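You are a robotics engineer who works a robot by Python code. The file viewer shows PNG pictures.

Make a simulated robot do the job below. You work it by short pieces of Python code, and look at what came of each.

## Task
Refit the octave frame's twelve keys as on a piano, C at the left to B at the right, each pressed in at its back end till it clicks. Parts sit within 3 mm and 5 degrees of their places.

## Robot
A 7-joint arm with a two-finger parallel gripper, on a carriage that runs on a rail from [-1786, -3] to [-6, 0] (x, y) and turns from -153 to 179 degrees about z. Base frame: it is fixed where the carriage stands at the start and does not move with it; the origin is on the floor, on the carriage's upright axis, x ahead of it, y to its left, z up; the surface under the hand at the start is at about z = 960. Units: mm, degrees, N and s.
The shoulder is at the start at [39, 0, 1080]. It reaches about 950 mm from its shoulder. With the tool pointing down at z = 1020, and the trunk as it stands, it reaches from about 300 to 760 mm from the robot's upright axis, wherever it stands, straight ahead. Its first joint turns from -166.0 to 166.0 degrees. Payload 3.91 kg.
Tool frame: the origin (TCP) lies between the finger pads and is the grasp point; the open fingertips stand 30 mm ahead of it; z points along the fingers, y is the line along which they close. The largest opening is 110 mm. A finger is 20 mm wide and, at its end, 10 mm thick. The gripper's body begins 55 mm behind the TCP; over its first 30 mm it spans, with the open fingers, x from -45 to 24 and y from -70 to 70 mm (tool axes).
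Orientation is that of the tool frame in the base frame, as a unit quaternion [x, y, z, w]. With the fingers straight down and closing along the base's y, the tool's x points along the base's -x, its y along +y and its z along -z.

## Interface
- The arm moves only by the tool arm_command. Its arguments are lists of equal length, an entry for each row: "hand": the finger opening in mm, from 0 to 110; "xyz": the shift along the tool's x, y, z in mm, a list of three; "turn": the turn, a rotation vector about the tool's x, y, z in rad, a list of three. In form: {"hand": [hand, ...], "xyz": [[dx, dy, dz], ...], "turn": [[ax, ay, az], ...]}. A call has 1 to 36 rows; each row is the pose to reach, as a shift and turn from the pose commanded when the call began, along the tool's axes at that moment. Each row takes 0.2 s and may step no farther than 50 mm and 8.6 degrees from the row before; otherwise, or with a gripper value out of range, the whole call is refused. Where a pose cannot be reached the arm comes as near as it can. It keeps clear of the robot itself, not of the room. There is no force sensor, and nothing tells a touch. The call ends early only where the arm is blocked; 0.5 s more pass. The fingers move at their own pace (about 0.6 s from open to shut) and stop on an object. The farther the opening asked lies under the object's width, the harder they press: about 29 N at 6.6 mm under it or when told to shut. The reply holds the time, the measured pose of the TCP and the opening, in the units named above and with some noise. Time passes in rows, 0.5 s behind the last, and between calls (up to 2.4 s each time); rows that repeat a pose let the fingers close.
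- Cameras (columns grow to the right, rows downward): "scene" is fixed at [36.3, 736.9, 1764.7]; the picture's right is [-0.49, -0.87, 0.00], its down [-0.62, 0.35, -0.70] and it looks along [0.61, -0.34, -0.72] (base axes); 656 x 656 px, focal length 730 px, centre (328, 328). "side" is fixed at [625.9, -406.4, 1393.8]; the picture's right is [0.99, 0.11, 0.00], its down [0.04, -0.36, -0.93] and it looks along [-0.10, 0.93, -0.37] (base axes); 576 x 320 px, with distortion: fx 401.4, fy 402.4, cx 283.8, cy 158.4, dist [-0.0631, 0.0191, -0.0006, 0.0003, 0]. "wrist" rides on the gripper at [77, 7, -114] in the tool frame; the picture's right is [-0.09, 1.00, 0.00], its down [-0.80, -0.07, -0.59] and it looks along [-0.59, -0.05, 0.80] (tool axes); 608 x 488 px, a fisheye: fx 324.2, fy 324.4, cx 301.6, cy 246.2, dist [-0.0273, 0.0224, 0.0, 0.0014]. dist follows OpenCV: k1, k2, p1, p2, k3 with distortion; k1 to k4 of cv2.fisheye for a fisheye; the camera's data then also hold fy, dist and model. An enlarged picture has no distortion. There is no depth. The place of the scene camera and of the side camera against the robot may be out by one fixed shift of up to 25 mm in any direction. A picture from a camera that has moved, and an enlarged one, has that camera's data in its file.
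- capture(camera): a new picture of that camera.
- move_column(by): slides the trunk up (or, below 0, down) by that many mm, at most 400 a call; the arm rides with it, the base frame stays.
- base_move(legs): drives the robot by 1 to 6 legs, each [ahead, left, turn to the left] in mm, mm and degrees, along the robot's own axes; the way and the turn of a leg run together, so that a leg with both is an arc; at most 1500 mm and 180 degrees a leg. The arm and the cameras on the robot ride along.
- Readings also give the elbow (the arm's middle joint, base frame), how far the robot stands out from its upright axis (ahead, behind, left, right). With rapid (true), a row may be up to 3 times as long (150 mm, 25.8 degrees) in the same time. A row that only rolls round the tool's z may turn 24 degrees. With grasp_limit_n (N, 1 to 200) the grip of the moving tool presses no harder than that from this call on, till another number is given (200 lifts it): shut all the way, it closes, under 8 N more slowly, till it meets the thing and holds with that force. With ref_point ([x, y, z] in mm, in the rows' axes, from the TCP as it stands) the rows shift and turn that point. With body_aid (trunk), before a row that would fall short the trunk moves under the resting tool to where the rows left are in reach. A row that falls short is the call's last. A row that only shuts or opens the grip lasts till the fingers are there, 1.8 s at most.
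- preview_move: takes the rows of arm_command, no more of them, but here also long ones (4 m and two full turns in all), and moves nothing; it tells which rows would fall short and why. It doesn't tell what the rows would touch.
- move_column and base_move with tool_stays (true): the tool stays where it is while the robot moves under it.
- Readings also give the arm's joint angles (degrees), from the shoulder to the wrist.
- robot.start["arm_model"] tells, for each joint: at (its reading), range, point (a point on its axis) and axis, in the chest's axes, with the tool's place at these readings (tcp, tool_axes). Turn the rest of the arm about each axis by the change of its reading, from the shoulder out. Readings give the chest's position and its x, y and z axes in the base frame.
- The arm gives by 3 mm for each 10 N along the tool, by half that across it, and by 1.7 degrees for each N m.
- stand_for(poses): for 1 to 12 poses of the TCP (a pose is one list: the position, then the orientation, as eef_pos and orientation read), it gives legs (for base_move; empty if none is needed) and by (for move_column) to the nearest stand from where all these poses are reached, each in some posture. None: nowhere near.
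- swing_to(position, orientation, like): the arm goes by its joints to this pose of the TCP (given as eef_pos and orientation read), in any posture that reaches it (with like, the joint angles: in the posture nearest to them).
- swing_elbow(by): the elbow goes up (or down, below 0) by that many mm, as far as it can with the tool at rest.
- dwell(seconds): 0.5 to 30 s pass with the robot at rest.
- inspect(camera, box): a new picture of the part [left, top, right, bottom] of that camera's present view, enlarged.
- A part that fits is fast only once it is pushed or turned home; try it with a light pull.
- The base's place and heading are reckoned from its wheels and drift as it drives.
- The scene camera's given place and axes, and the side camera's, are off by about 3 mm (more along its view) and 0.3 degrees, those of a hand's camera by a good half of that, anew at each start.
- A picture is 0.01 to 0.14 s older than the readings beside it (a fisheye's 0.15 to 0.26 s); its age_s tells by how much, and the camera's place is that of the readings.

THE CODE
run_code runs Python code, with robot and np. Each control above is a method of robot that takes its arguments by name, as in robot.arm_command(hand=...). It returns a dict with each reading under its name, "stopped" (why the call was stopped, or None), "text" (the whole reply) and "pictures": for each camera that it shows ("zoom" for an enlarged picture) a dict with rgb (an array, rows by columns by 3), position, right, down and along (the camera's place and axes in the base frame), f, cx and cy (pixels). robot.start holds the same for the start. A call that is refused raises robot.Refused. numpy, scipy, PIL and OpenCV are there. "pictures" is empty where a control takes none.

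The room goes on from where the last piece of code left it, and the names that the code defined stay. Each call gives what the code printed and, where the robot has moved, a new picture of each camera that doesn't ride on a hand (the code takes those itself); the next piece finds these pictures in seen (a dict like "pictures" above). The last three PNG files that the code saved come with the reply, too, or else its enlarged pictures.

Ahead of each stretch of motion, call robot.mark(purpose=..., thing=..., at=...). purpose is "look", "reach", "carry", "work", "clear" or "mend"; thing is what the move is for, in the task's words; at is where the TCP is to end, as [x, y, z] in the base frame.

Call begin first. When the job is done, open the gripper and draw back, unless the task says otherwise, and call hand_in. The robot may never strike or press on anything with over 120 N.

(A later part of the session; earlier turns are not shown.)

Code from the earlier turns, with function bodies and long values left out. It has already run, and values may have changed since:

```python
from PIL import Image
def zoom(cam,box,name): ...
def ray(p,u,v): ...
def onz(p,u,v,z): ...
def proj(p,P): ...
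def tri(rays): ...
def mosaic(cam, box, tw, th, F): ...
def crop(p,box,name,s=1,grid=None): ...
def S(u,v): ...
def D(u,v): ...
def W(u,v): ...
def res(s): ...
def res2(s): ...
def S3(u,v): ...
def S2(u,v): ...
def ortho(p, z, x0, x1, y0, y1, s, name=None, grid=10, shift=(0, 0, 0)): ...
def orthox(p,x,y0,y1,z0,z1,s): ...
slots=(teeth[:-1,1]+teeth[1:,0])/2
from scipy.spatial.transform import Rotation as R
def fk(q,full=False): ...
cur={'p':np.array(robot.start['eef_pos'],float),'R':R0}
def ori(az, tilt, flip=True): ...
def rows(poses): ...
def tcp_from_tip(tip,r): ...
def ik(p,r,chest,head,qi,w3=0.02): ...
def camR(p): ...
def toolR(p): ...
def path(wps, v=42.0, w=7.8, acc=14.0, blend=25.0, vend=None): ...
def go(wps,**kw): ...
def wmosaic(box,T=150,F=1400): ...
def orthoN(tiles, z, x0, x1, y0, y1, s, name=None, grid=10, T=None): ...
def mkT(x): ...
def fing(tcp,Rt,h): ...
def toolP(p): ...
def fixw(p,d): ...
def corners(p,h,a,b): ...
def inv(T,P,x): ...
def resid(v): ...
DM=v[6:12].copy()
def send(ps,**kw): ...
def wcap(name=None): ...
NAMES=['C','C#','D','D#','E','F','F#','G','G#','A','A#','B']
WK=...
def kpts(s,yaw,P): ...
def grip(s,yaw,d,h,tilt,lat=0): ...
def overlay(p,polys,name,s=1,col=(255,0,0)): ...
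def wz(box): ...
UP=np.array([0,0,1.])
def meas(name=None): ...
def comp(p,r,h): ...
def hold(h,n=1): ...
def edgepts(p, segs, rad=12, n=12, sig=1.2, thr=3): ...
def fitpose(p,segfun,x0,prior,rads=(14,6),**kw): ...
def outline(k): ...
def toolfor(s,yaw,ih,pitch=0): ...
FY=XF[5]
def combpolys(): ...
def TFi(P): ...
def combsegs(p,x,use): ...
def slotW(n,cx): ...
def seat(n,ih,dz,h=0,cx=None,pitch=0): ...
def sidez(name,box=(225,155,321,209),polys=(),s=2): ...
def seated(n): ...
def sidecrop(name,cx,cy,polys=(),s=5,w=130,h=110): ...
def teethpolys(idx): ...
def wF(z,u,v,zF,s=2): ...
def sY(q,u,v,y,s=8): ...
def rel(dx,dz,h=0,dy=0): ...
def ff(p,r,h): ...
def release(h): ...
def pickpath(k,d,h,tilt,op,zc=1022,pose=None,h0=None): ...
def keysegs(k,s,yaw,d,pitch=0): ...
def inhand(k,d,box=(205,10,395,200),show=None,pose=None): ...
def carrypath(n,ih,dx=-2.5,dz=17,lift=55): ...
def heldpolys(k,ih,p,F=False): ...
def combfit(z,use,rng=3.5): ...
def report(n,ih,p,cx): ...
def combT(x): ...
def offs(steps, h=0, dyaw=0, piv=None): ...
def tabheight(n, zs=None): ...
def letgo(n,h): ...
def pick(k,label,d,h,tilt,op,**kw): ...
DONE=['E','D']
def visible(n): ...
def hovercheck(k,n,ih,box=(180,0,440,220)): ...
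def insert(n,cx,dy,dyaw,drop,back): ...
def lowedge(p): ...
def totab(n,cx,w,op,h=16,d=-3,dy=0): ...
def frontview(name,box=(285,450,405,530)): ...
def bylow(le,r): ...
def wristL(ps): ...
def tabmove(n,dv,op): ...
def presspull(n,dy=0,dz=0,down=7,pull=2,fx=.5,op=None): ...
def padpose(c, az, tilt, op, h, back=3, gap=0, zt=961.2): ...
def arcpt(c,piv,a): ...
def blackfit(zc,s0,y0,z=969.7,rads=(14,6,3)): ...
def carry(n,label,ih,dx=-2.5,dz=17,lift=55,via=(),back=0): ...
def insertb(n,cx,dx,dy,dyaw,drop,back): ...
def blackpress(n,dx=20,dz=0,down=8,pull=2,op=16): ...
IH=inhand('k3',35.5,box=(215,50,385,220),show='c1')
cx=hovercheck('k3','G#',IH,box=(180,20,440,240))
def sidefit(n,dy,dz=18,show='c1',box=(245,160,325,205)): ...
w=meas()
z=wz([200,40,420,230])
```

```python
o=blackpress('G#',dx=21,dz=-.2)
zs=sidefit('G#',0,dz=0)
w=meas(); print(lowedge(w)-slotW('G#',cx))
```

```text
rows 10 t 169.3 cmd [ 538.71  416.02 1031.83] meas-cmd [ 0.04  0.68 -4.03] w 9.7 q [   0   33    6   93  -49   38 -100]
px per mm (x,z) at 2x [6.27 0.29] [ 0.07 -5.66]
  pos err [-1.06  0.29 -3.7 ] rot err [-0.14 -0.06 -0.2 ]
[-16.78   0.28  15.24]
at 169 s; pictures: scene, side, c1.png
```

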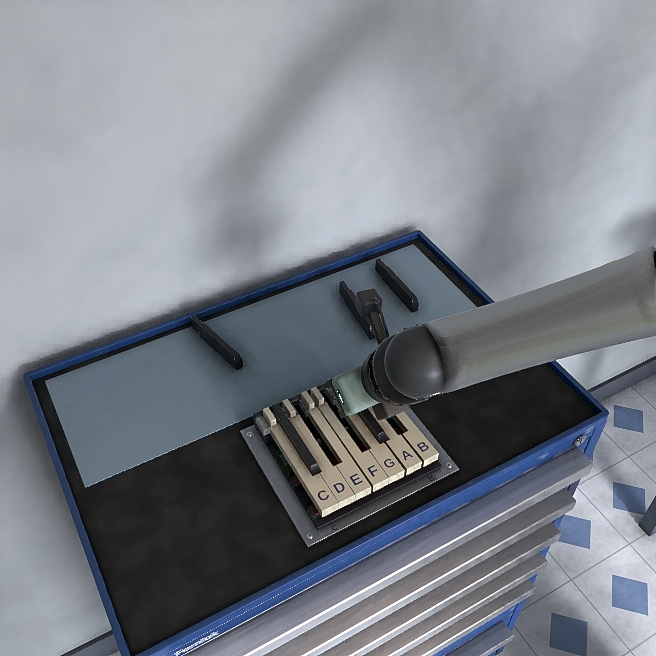

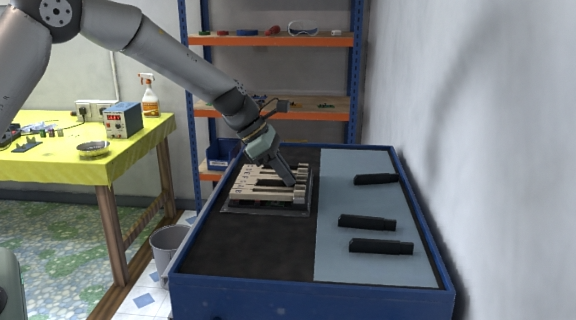

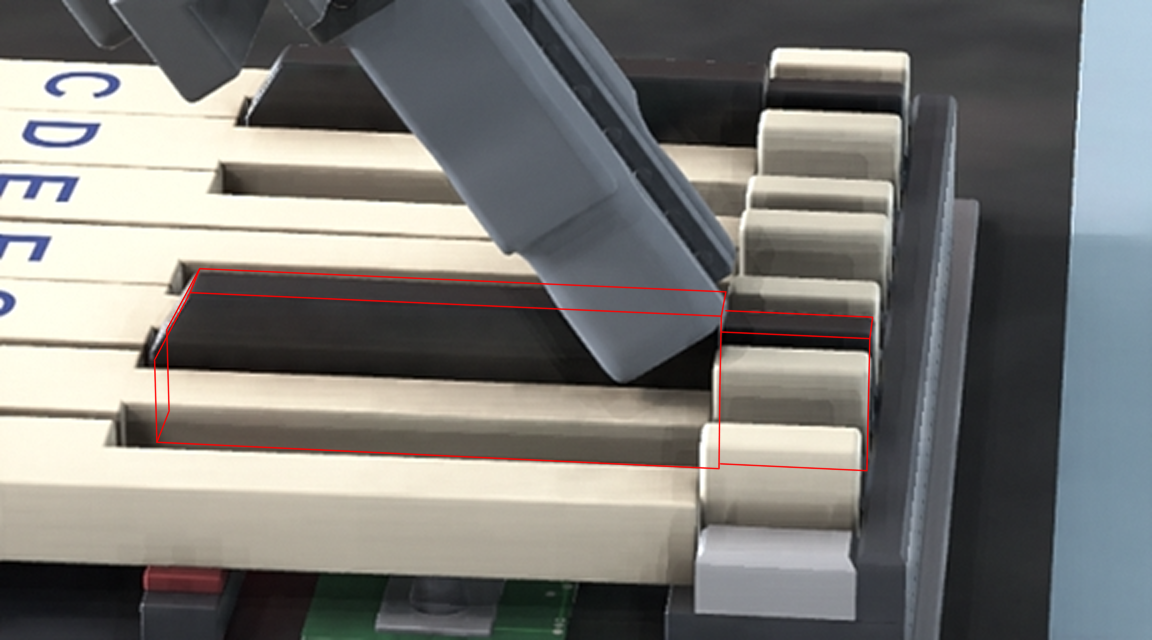

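```python
DONE.append('G#')
robot.mark(purpose='clear',thing='black key G#',at=list(cur['p']+UP*40))
send([(cur['p']-UP*3,cur['R'],17)])
ps,gp=pickpath('k2',34.6,14.8,50,22,zc=1024)
print(wristL(ps).max(), [round((p_+r_.apply([-10,0,30]))[2]) for p_,r_,h_ in ps])
o=pick('k2','black key D#',d=34.6,h=14.8,tilt=50,op=22,zc=1024)
robot.dwell(seconds=.5)
IH=inhand('k2',34.6,box=(215,50,385,220),show='c1')
sidez('c2',polys=[l for n in DONE for l in seated(n)],box=(222,150,326,212))
```

```text
rows 1 t 170.0 cmd [ 538.71  416.02 1028.83] meas-cmd [-0.46 -0.52  1.37] w 16.7 q [   1   33    7   94  -49   38 -100]
726.709327735397 [1006, 1025, 1032, 1031, 1031, 1030, 1030, 1029, 1018, 1001, 988, 980, 976, 976]
rows 14 t 173.4 cmd [ 737.75  522.81 1003.28] meas-cmd [ 0.2  -1.11  0.62] w 10.1 q [   4   67   10   39  -51   36 -125]
  key shift, yaw vs tool [0.62 0.28 0.  ] 36 res 1.21 low edge in key frame [-36.07  -0.19  16.56]
at 174 s; pictures: scene, side, c1.png, c2.png
```

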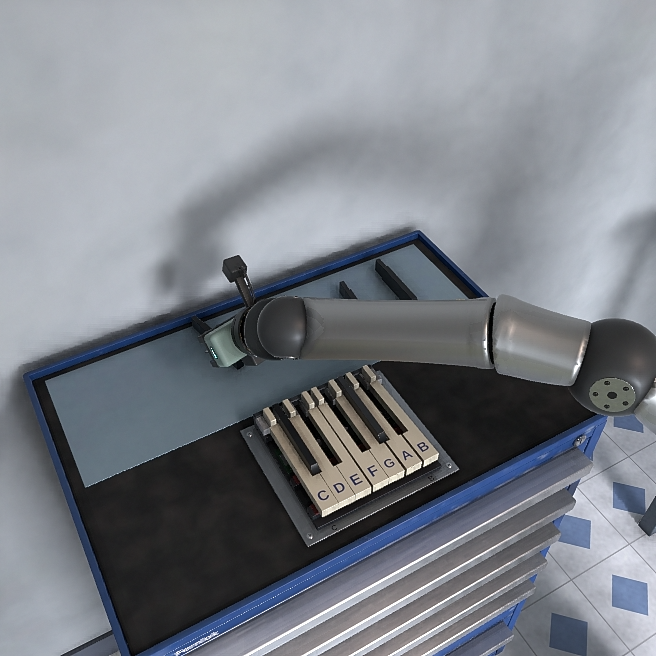

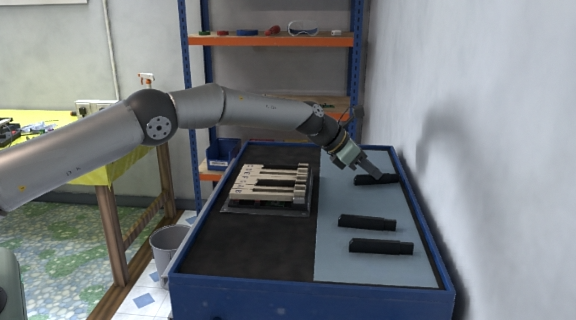

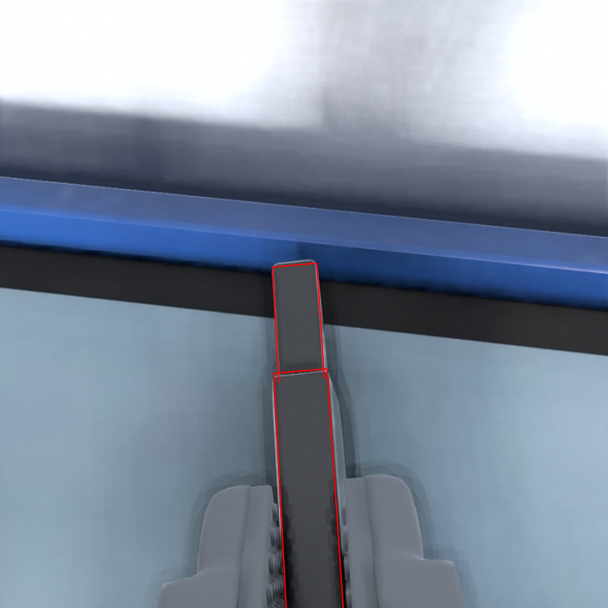

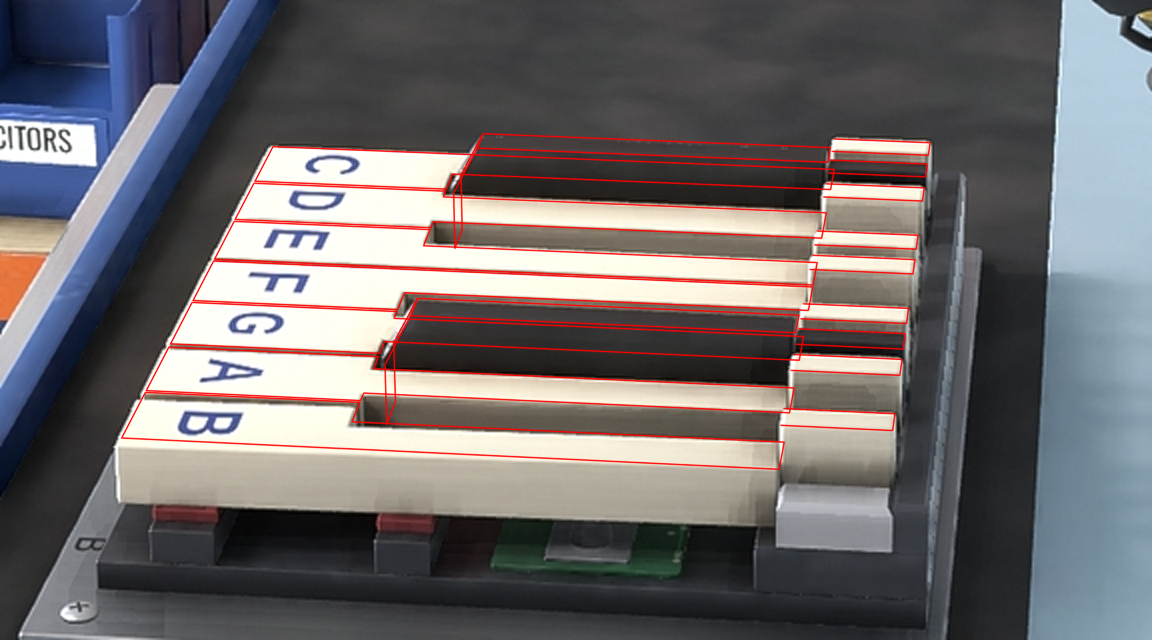

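```python
carry('D#','black key D#',IH,dx=-0.3,dz=18,lift=62,back=20)
cx=hovercheck('k2','D#',IH,box=(180,20,440,240))
zs=sidefit('D#',0,box=(245,150,325,195))
```

```text
rows 13 t 176.8 cmd [ 509.53  483.67 1043.54] meas-cmd [-2.08  0.03  1.16] w 10.1 q [-18  36  -5  93 -66  40 -76]
  pos err [-1.45 -1.07  0.12] rot err [-0.31  0.03  0.11]
  comb [-3.07  1.26  2.5  -0.01] grid [-2.5  1.   1.5] score 0.55 64 res 0.26
  refined [-3.34  1.44  2.91 -0.13 -0.18  0.01] 77 res 0.25
  shoulder - slot [ 1.74 -1.28 14.78] key rot [-0.31  0.03  0.34]
px per mm (x,z) at 2x [5.91 0.25] [ 0.07 -5.44]
at 177 s; pictures: scene, side, c3.png, c2.png, c1.png
```

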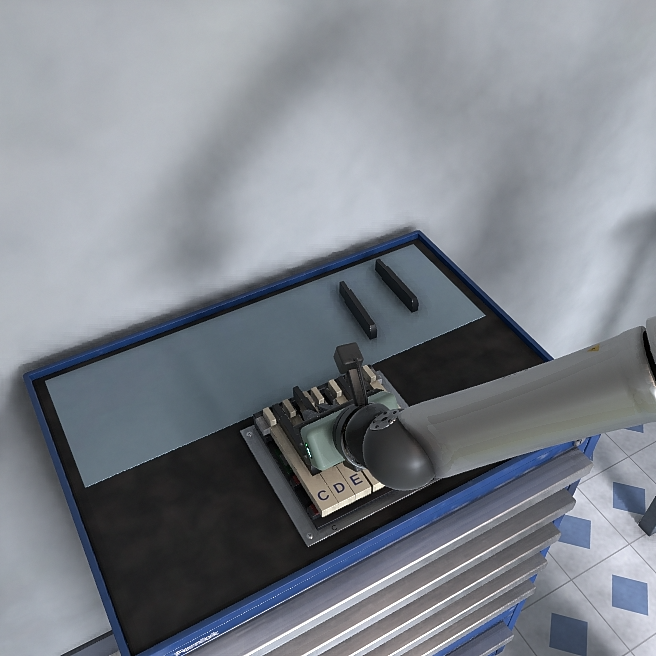

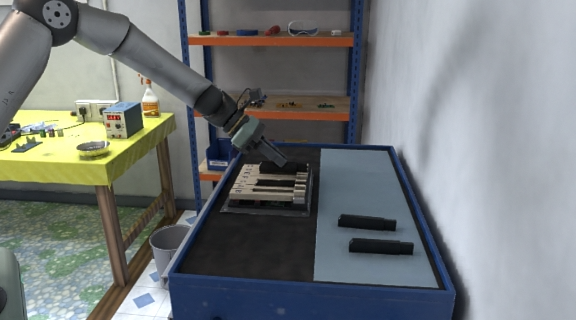

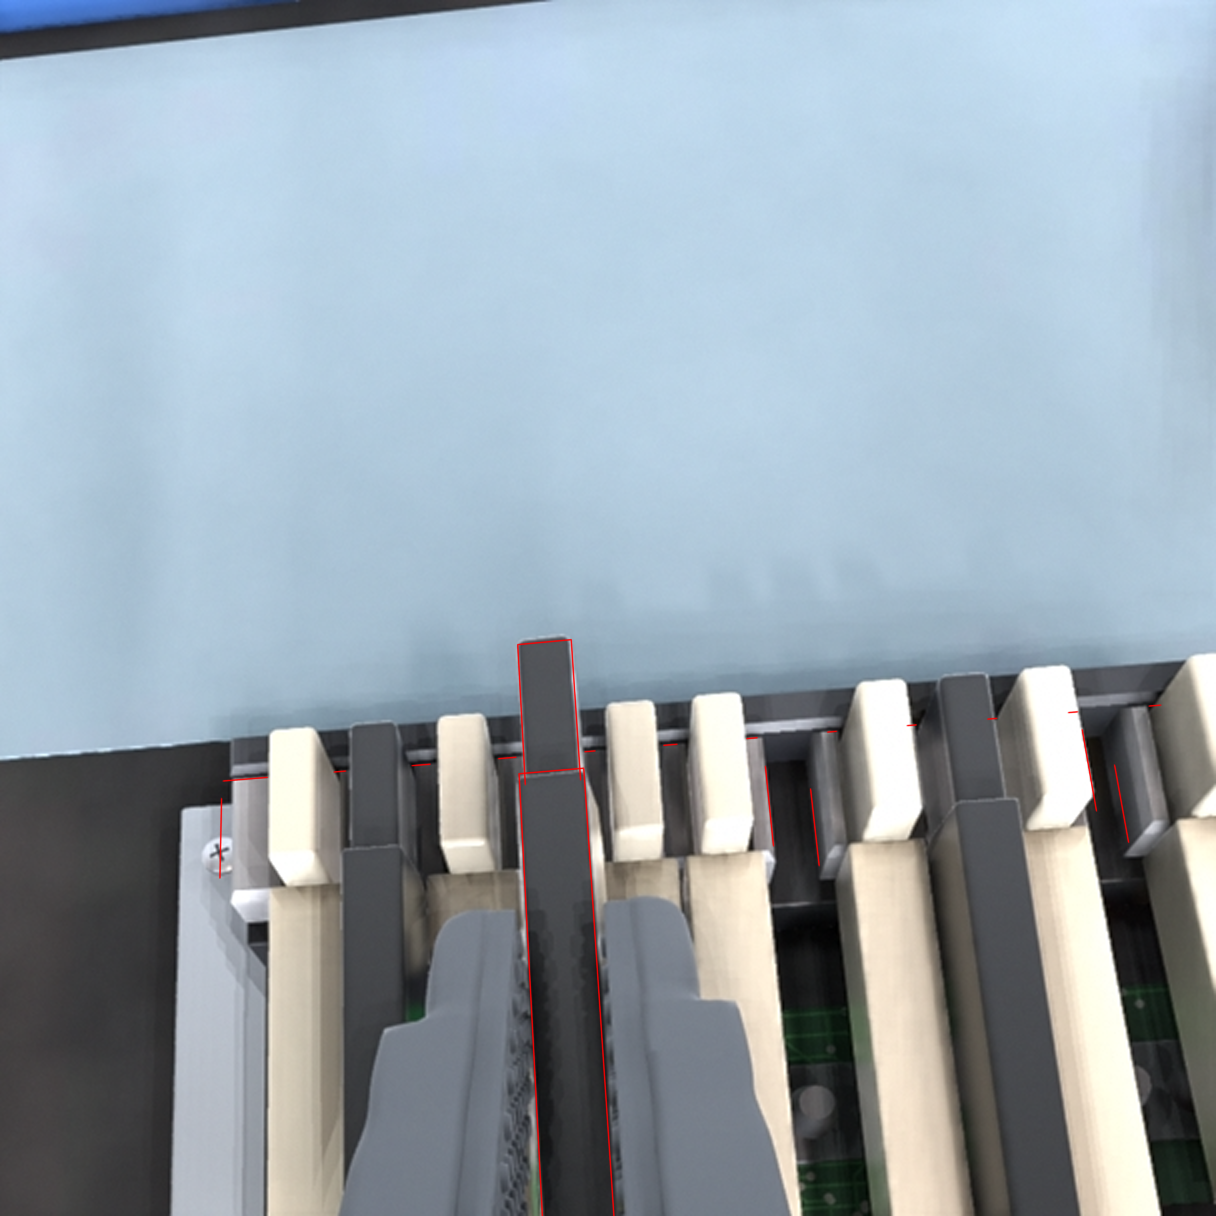

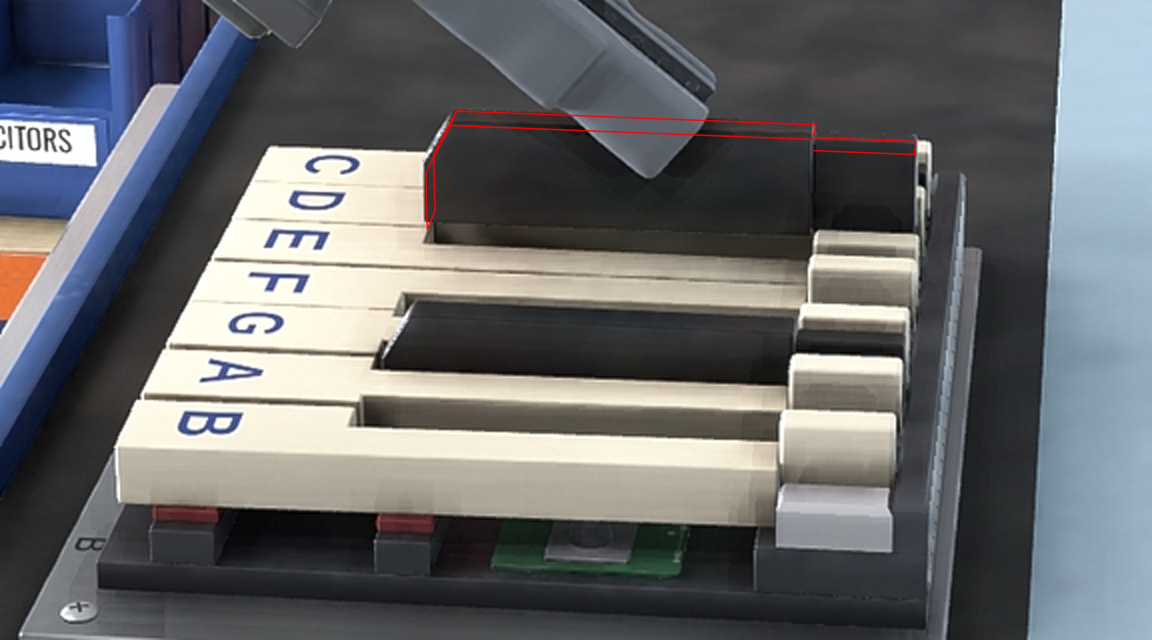

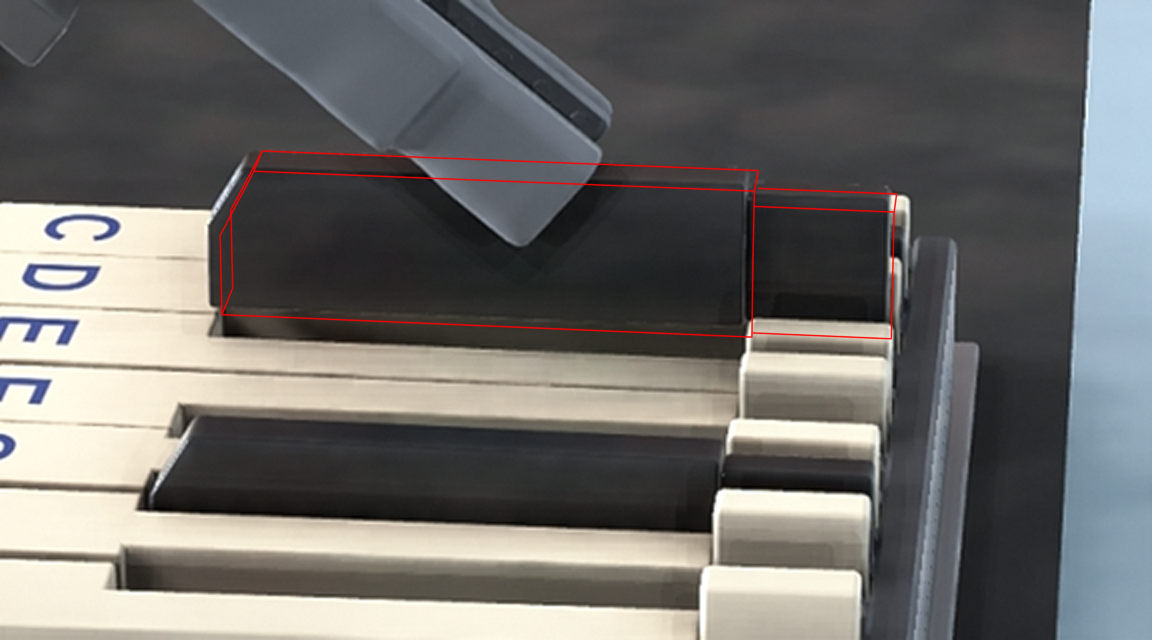

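```python
def tabW(n,cx): 
    s=slotW(n,cx); return kpts(s,FY+cx[3],[[0,4,23],[23.3,4,23],[23.3,-4,23],[0,-4,23],[0,4,23]])
z=wz([220,110,400,230])
c0=np.array([0,1.2,0,0,0,0.])
overlay(z,[tabW(n,c0) for n in DONE]+heldpolys('k2',IH,z),'c1',2)
```

```text
at 177 s; pictures: c1.png
```

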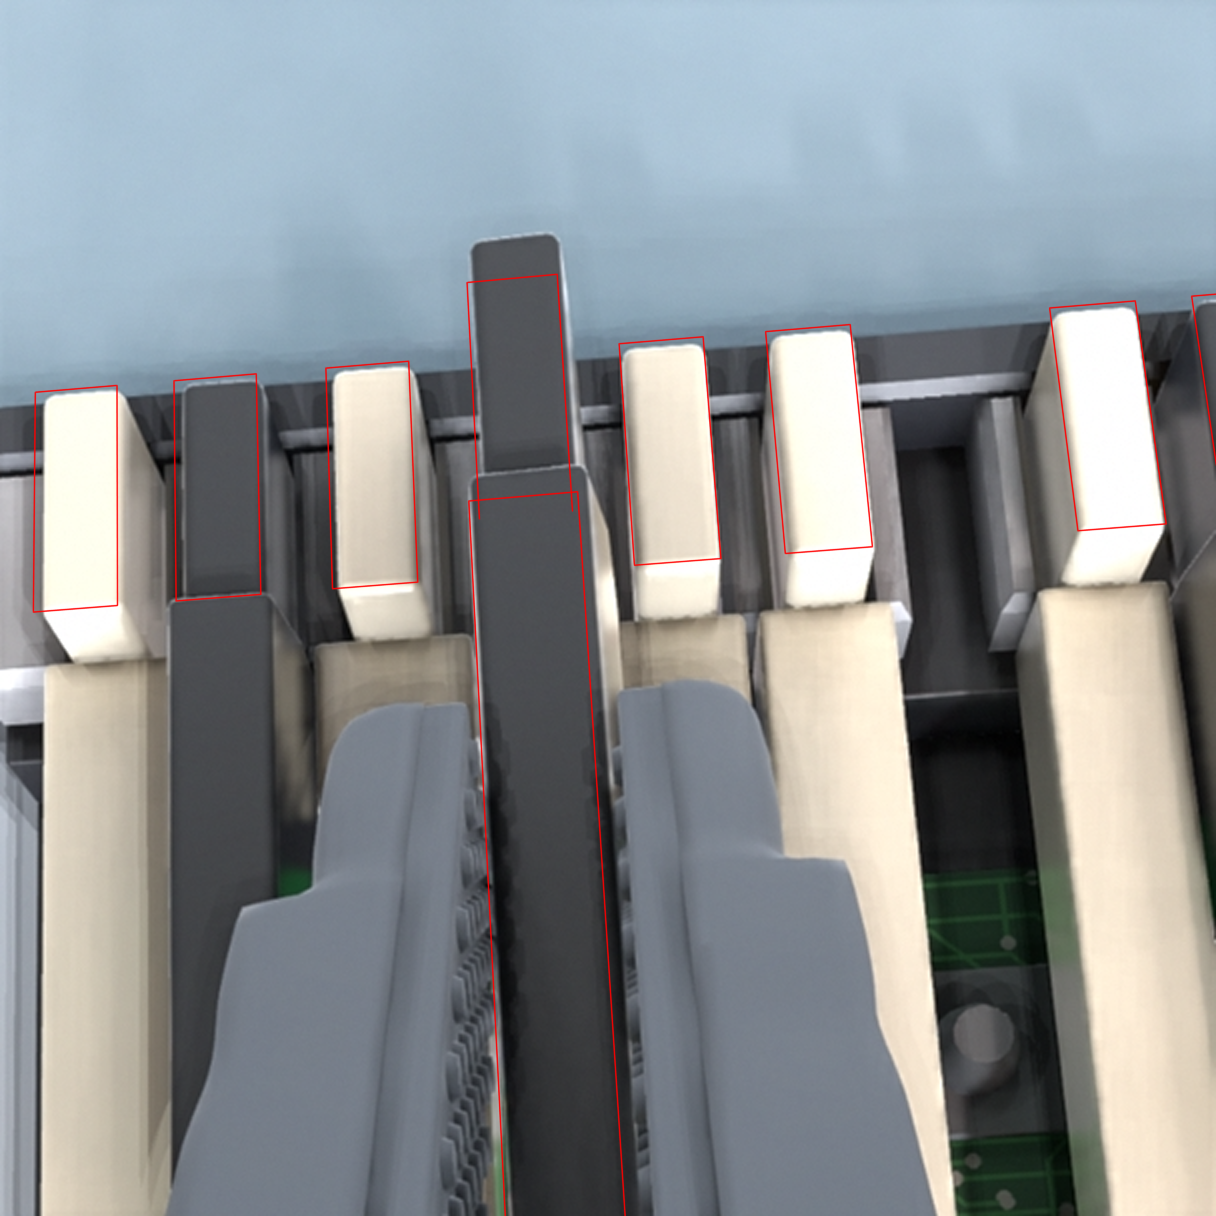

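```python
def tabsegs(n,cx):
    s=slotW(n,cx); Rk=R.from_euler('z',FY+cx[3],degrees=True)
    L=[([2,4,22.6],[22,4,22.6],1),([22,-4,22.6],[2,-4,22.6],1),([23.5,2.5,22.8],[23.5,-2.5,22.8],1)]
    return s,[(s+Rk.apply(a),s+Rk.apply(b),c) for a,b,c in L]
def relcheck(k,n,ih,box=(200,90,420,240),show='c3'):
    z0=robot.inspect(camera='wrist',box=list(box))['pictures']['zoom']; z=fixw(z0,DM)
    cy=z['position'][1]; i=NAMES.index(n)
    use=[m for m in DONE if m in WK and abs(NAMES.index(m)-i)<=4]
    def f(x):
        c=np.r_[x,0,0]; out=[]
        for m in use:
            s,L=tabsegs(m,c)
            if s[1]-4>cy-1: out+=[L[0],L[2]]      # silhouette edges only
            elif s[1]+4<cy+1: out+=[L[1],L[2]]
            else: out+=L
        return out
    x,m,e=fitpose(z,f,[0,1,0,0],[3,3,3,.3],rads=(8,4,3)); c=np.r_[x,0,0]
    print('  tabs fit',x,m,'res %.2f'%e); report(n,ih,z0,c)
    overlay(z,[tabW(m,c) for m in DONE]+heldpolys(k,ih,z0),show,2); return c
cx=relcheck('k2','D#',IH)
```

```text
tabs fit [ 0.15  0.87 -1.15 -0.07] 120 res 0.25
  shoulder - slot [-1.72 -0.72 18.74] key rot [-0.31  0.03  0.27]
at 177 s; pictures: c3.png
```

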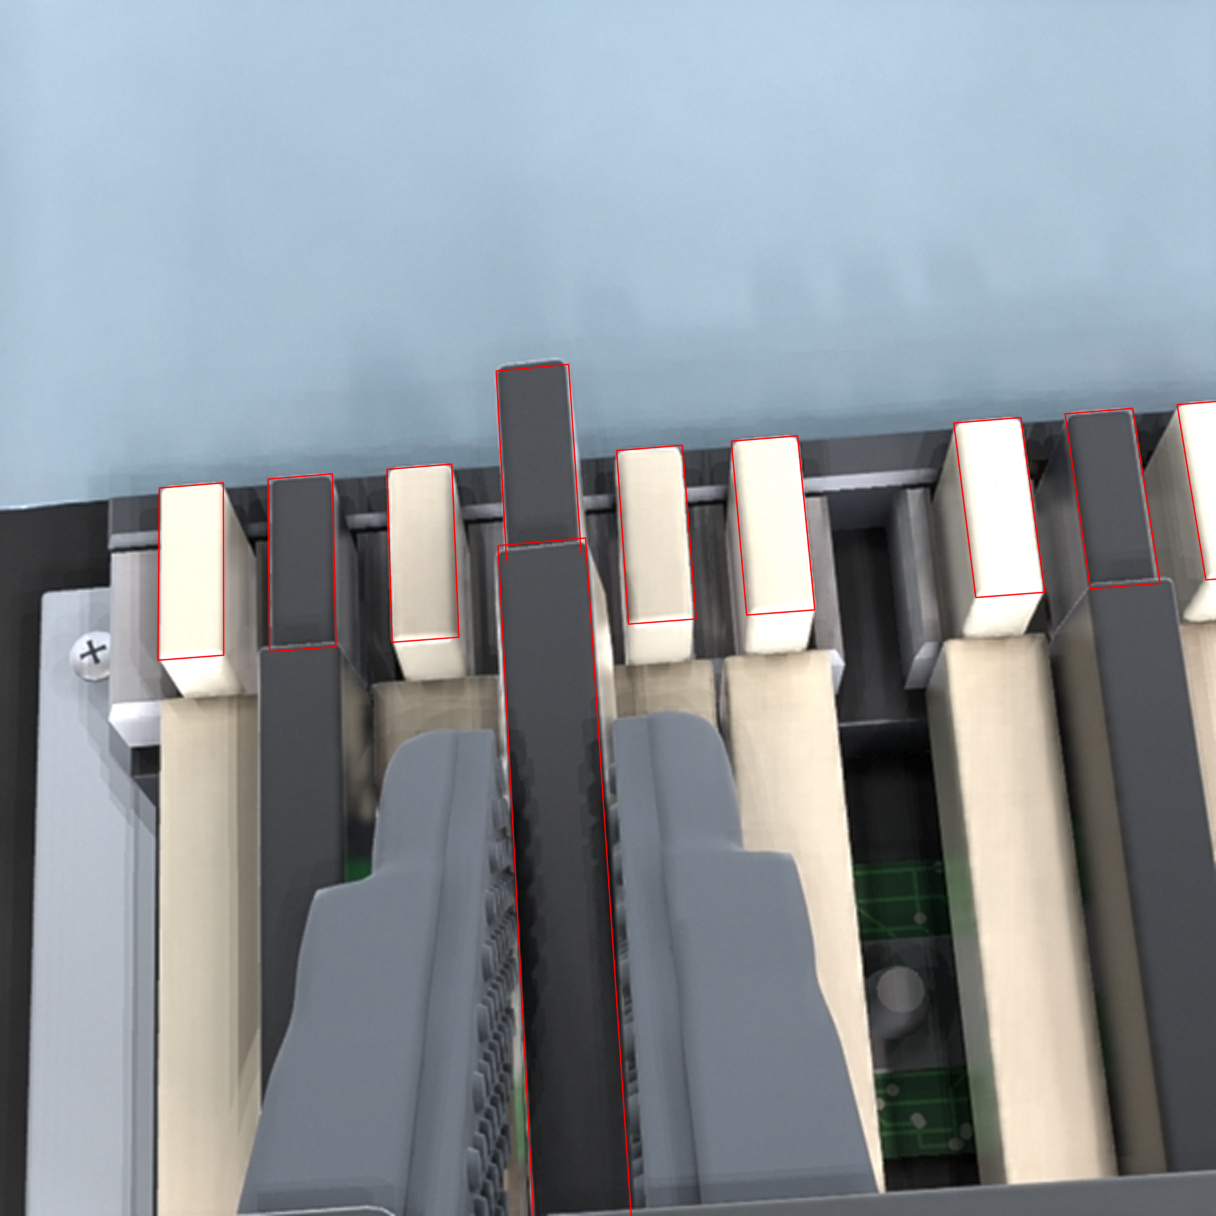

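```python
o=insertb('D#',cx,dx=1.0,dy=.75,dyaw=-.45,drop=16.4,back=.6)
zs=sidefit('D#',0,dz=0,box=(245,150,325,195))
w=meas(); z=wz([200,90,420,240]); Image.fromarray(z['rgb']).save('c2.png'); print(lowedge(w)-slotW('D#',cx))
```

```text
rows 6 t 178.9 cmd [ 511.13  484.84 1027.14] meas-cmd [-1.28 -0.84  0.86] w 10.1 q [-18  37  -6  92 -67  39 -74]
px per mm (x,z) at 2x [5.87 0.26] [ 0.07 -5.36]
  pos err [-1.57 -1.43  0.74] rot err [-0.4   0.14  0.14]
[-36.35  -0.39  19.5 ]
at 179 s; pictures: scene, side, c1.png, c2.png
```

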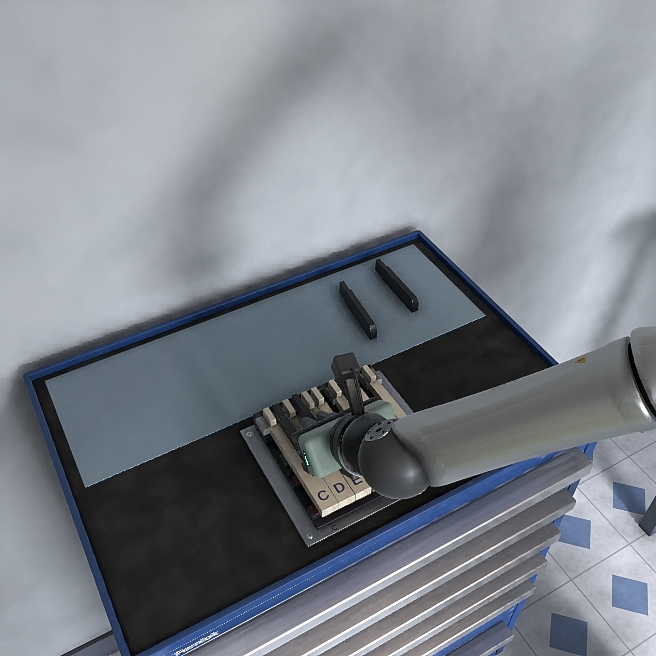

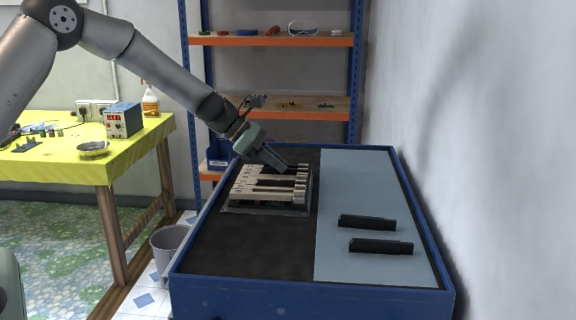

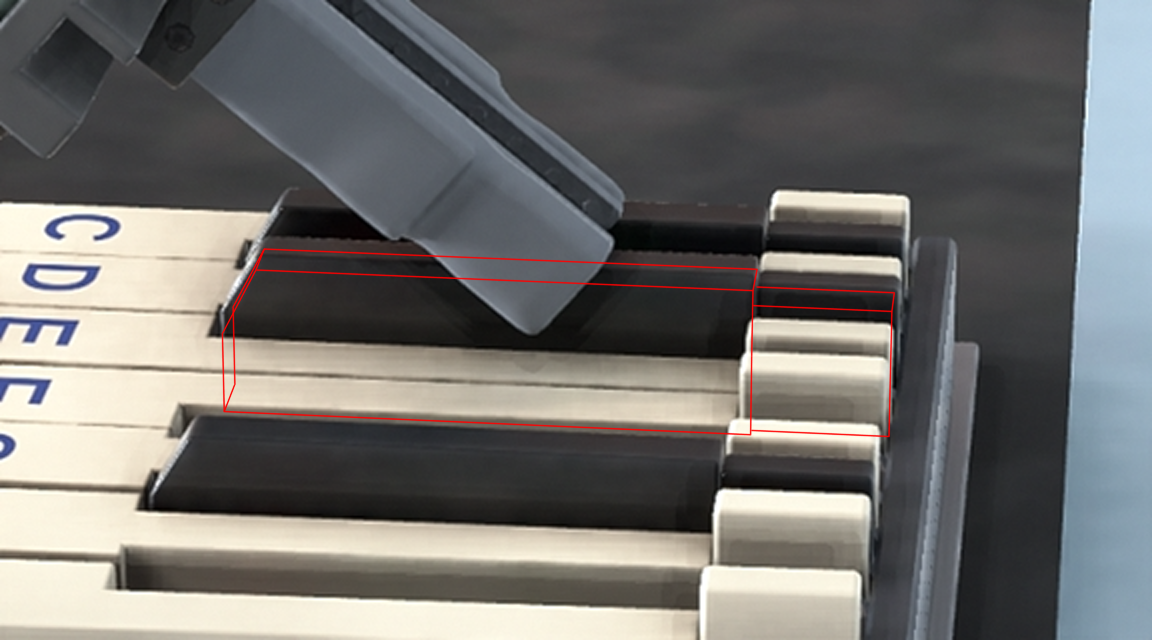

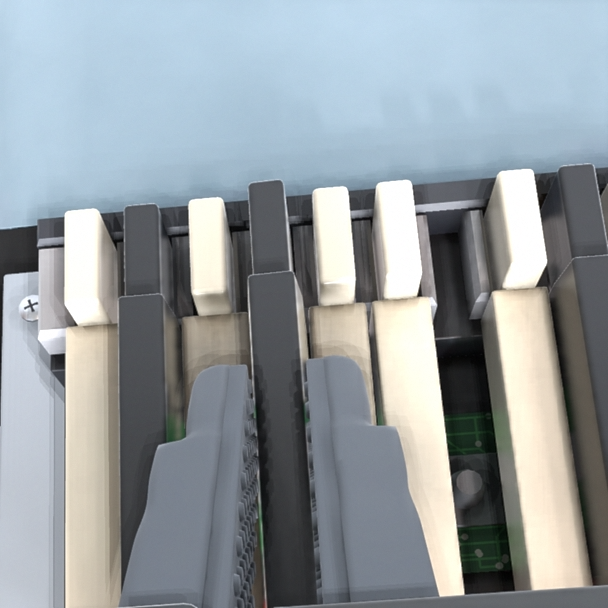

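```python
o=blackpress('D#',dx=22,dz=-1.,down=7.6,pull=1.5)
zs=sidefit('D#',0,dz=0,box=(245,150,325,195))
w=meas(); print(lowedge(w)-slotW('D#',cx))
```

```text
rows 10 t 181.9 cmd [ 533.13  484.84 1026.14] meas-cmd [-0.68 -0.34 -1.54] w 10.0 q [-16  39  -6  90 -67  38 -76]
px per mm (x,z) at 2x [5.87 0.26] [ 0.07 -5.36]
  pos err [-2.47 -1.22 -0.62] rot err [-0.15 -0.03  0.03]
[-15.17  -0.09  17.19]
at 182 s; pictures: scene, side, c1.png
```

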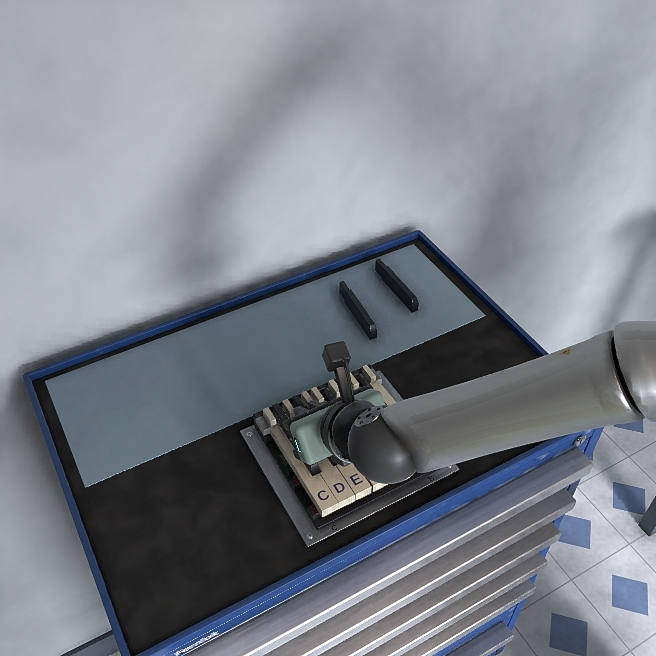

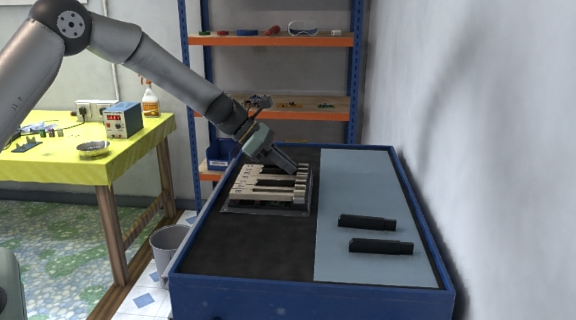

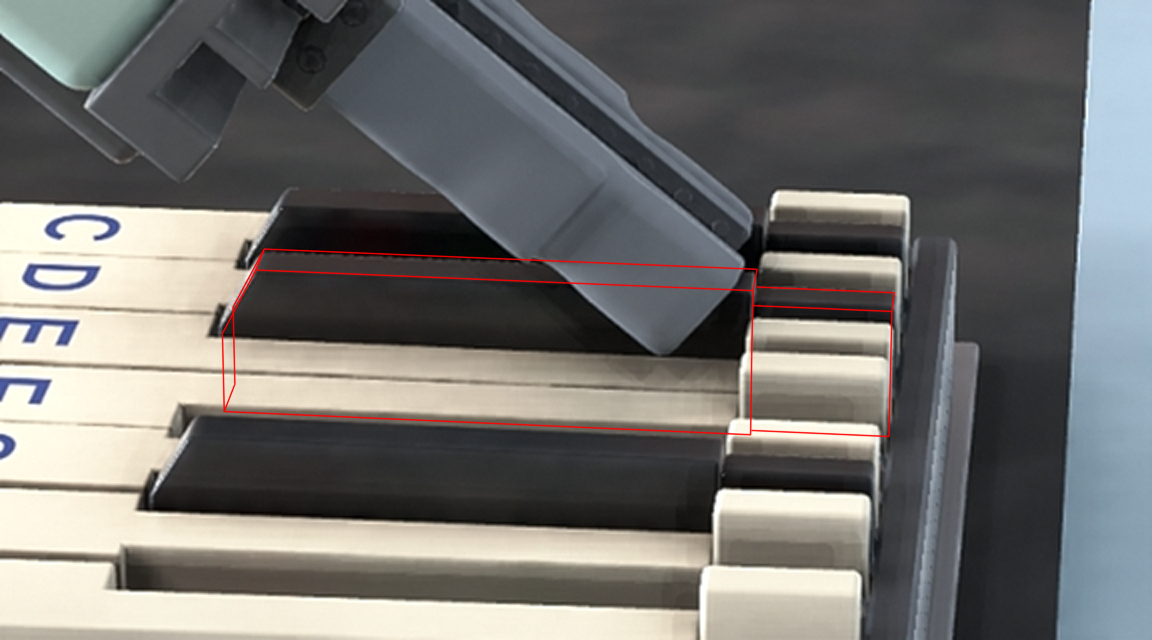

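```python
DONE.append('D#')
robot.mark(purpose='clear',thing='black key D#',at=list(cur['p']+UP*40))
send([(cur['p']-UP*1.5,cur['R'],17)])
ps,gp=pickpath('k4',34.8,14.6,35,22,zc=1026)
print(wristL(ps).max(), [np.round(p_+r_.apply([-10,0,30])).tolist() for p_,r_,h_ in ps])
o=pick('k4','black key F#',d=34.8,h=14.6,tilt=35,op=22,zc=1026)
robot.dwell(seconds=.5)
IH=inhand('k4',34.8,box=(215,50,385,220),show='c1')
sidez('c2',polys=[l for n in DONE for l in seated(n)],box=(222,150,326,212))
```

```text
rows 1 t 182.7 cmd [ 533.13  484.84 1024.64] meas-cmd [-0.38 -0.04 -1.14] w 17.1 q [-16  39  -6  89 -66  38 -76]
644.5830785194315 [[550.0, 485.0, 1006.0], [551.0, 483.0, 1026.0], [569.0, 464.0, 1034.0], [597.0, 434.0, 1033.0], [624.0, 405.0, 1033.0], [651.0, 376.0, 1032.0], [678.0, 347.0, 1032.0], [700.0, 323.0, 1031.0], [710.0, 312.0, 1021.0], [712.0, 310.0, 1003.0], [712.0, 310.0, 988.0], [712.0, 310.0, 980.0], [712.0, 310.0, 976.0], [712.0, 310.0, 976.0]]
rows 14 t 186.2 cmd [ 702.76  311.12 1006.51] meas-cmd [-1.71 -0.22  1.09] w 10.4 q [  17   45    7   75  -41   36 -119]
  key shift, yaw vs tool [ 1.09 -0.55  0.01] 36 res 0.92 low edge in key frame [-37.26  -0.06  16.48]
at 187 s; pictures: scene, side, c1.png, c2.png
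```

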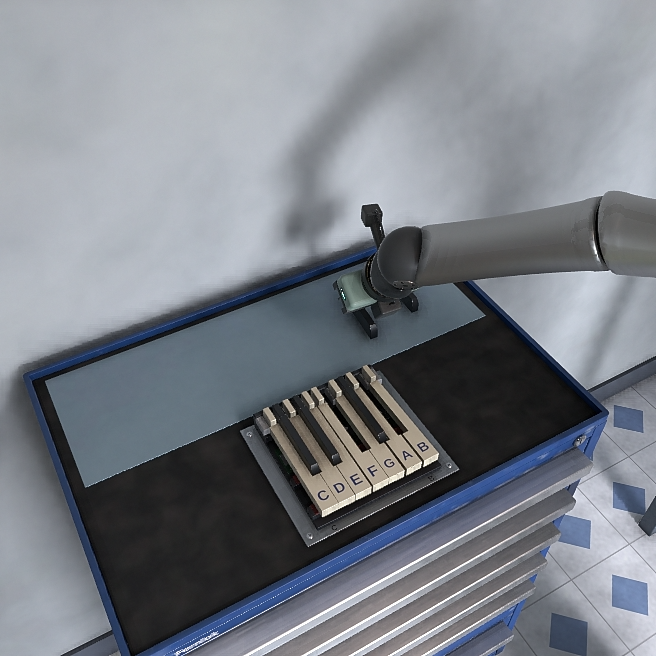

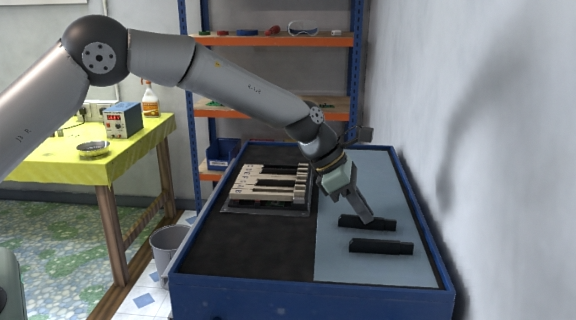

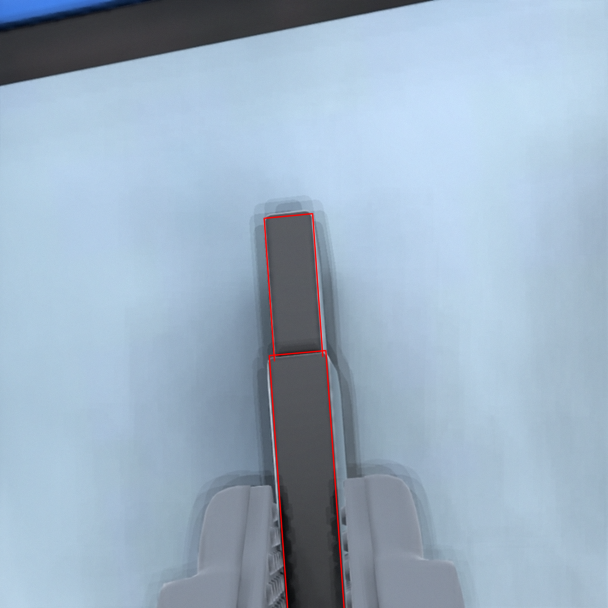

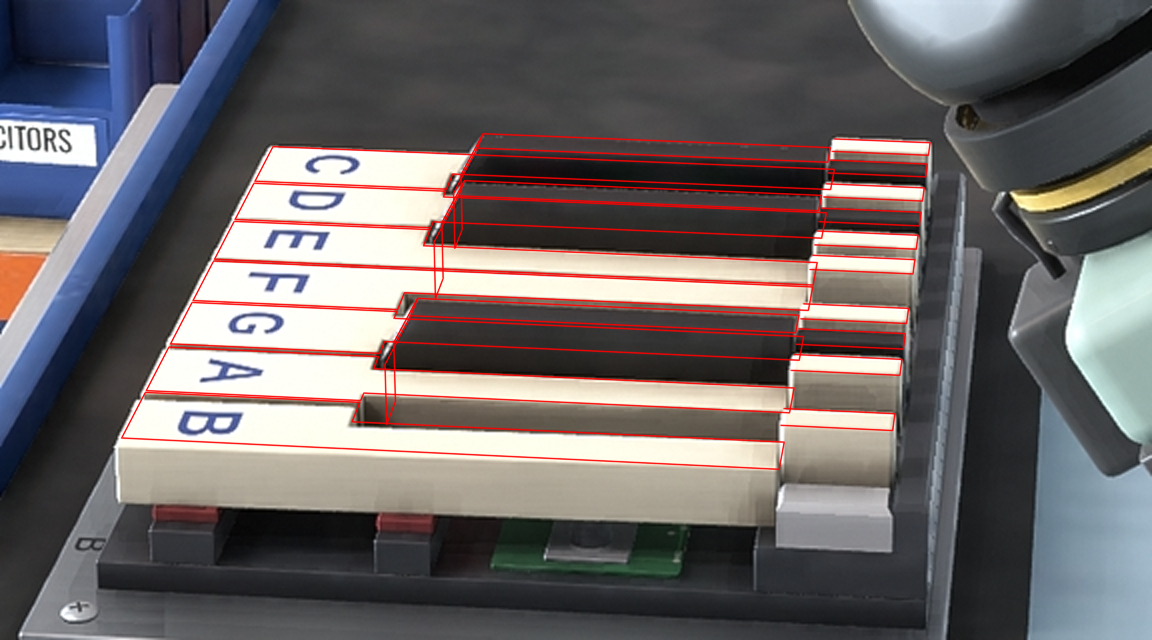

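```python
carry('F#','black key F#',IH,dx=0.3,dz=18,lift=70)
cx=relcheck('k4','F#',IH,box=(190,90,410,240))
zs=sidefit('F#',0,box=(245,155,325,200))
```

```text
rows 13 t 189.6 cmd [ 516.73  442.94 1046.88] meas-cmd [-0.98 -0.04  0.12] w 10.4 q [ -2  32   8  91 -48  42 -99]
  tabs fit [ 0.17  1.09 -0.86  0.05] 120 res 0.25
  shoulder - slot [-0.66  0.11 17.95] key rot [-0.1  -0.08 -0.12]
px per mm (x,z) at 2x [6.15 0.27] [ 0.07 -5.62]
at 190 s; pictures: scene, side, c3.png, c1.png
```

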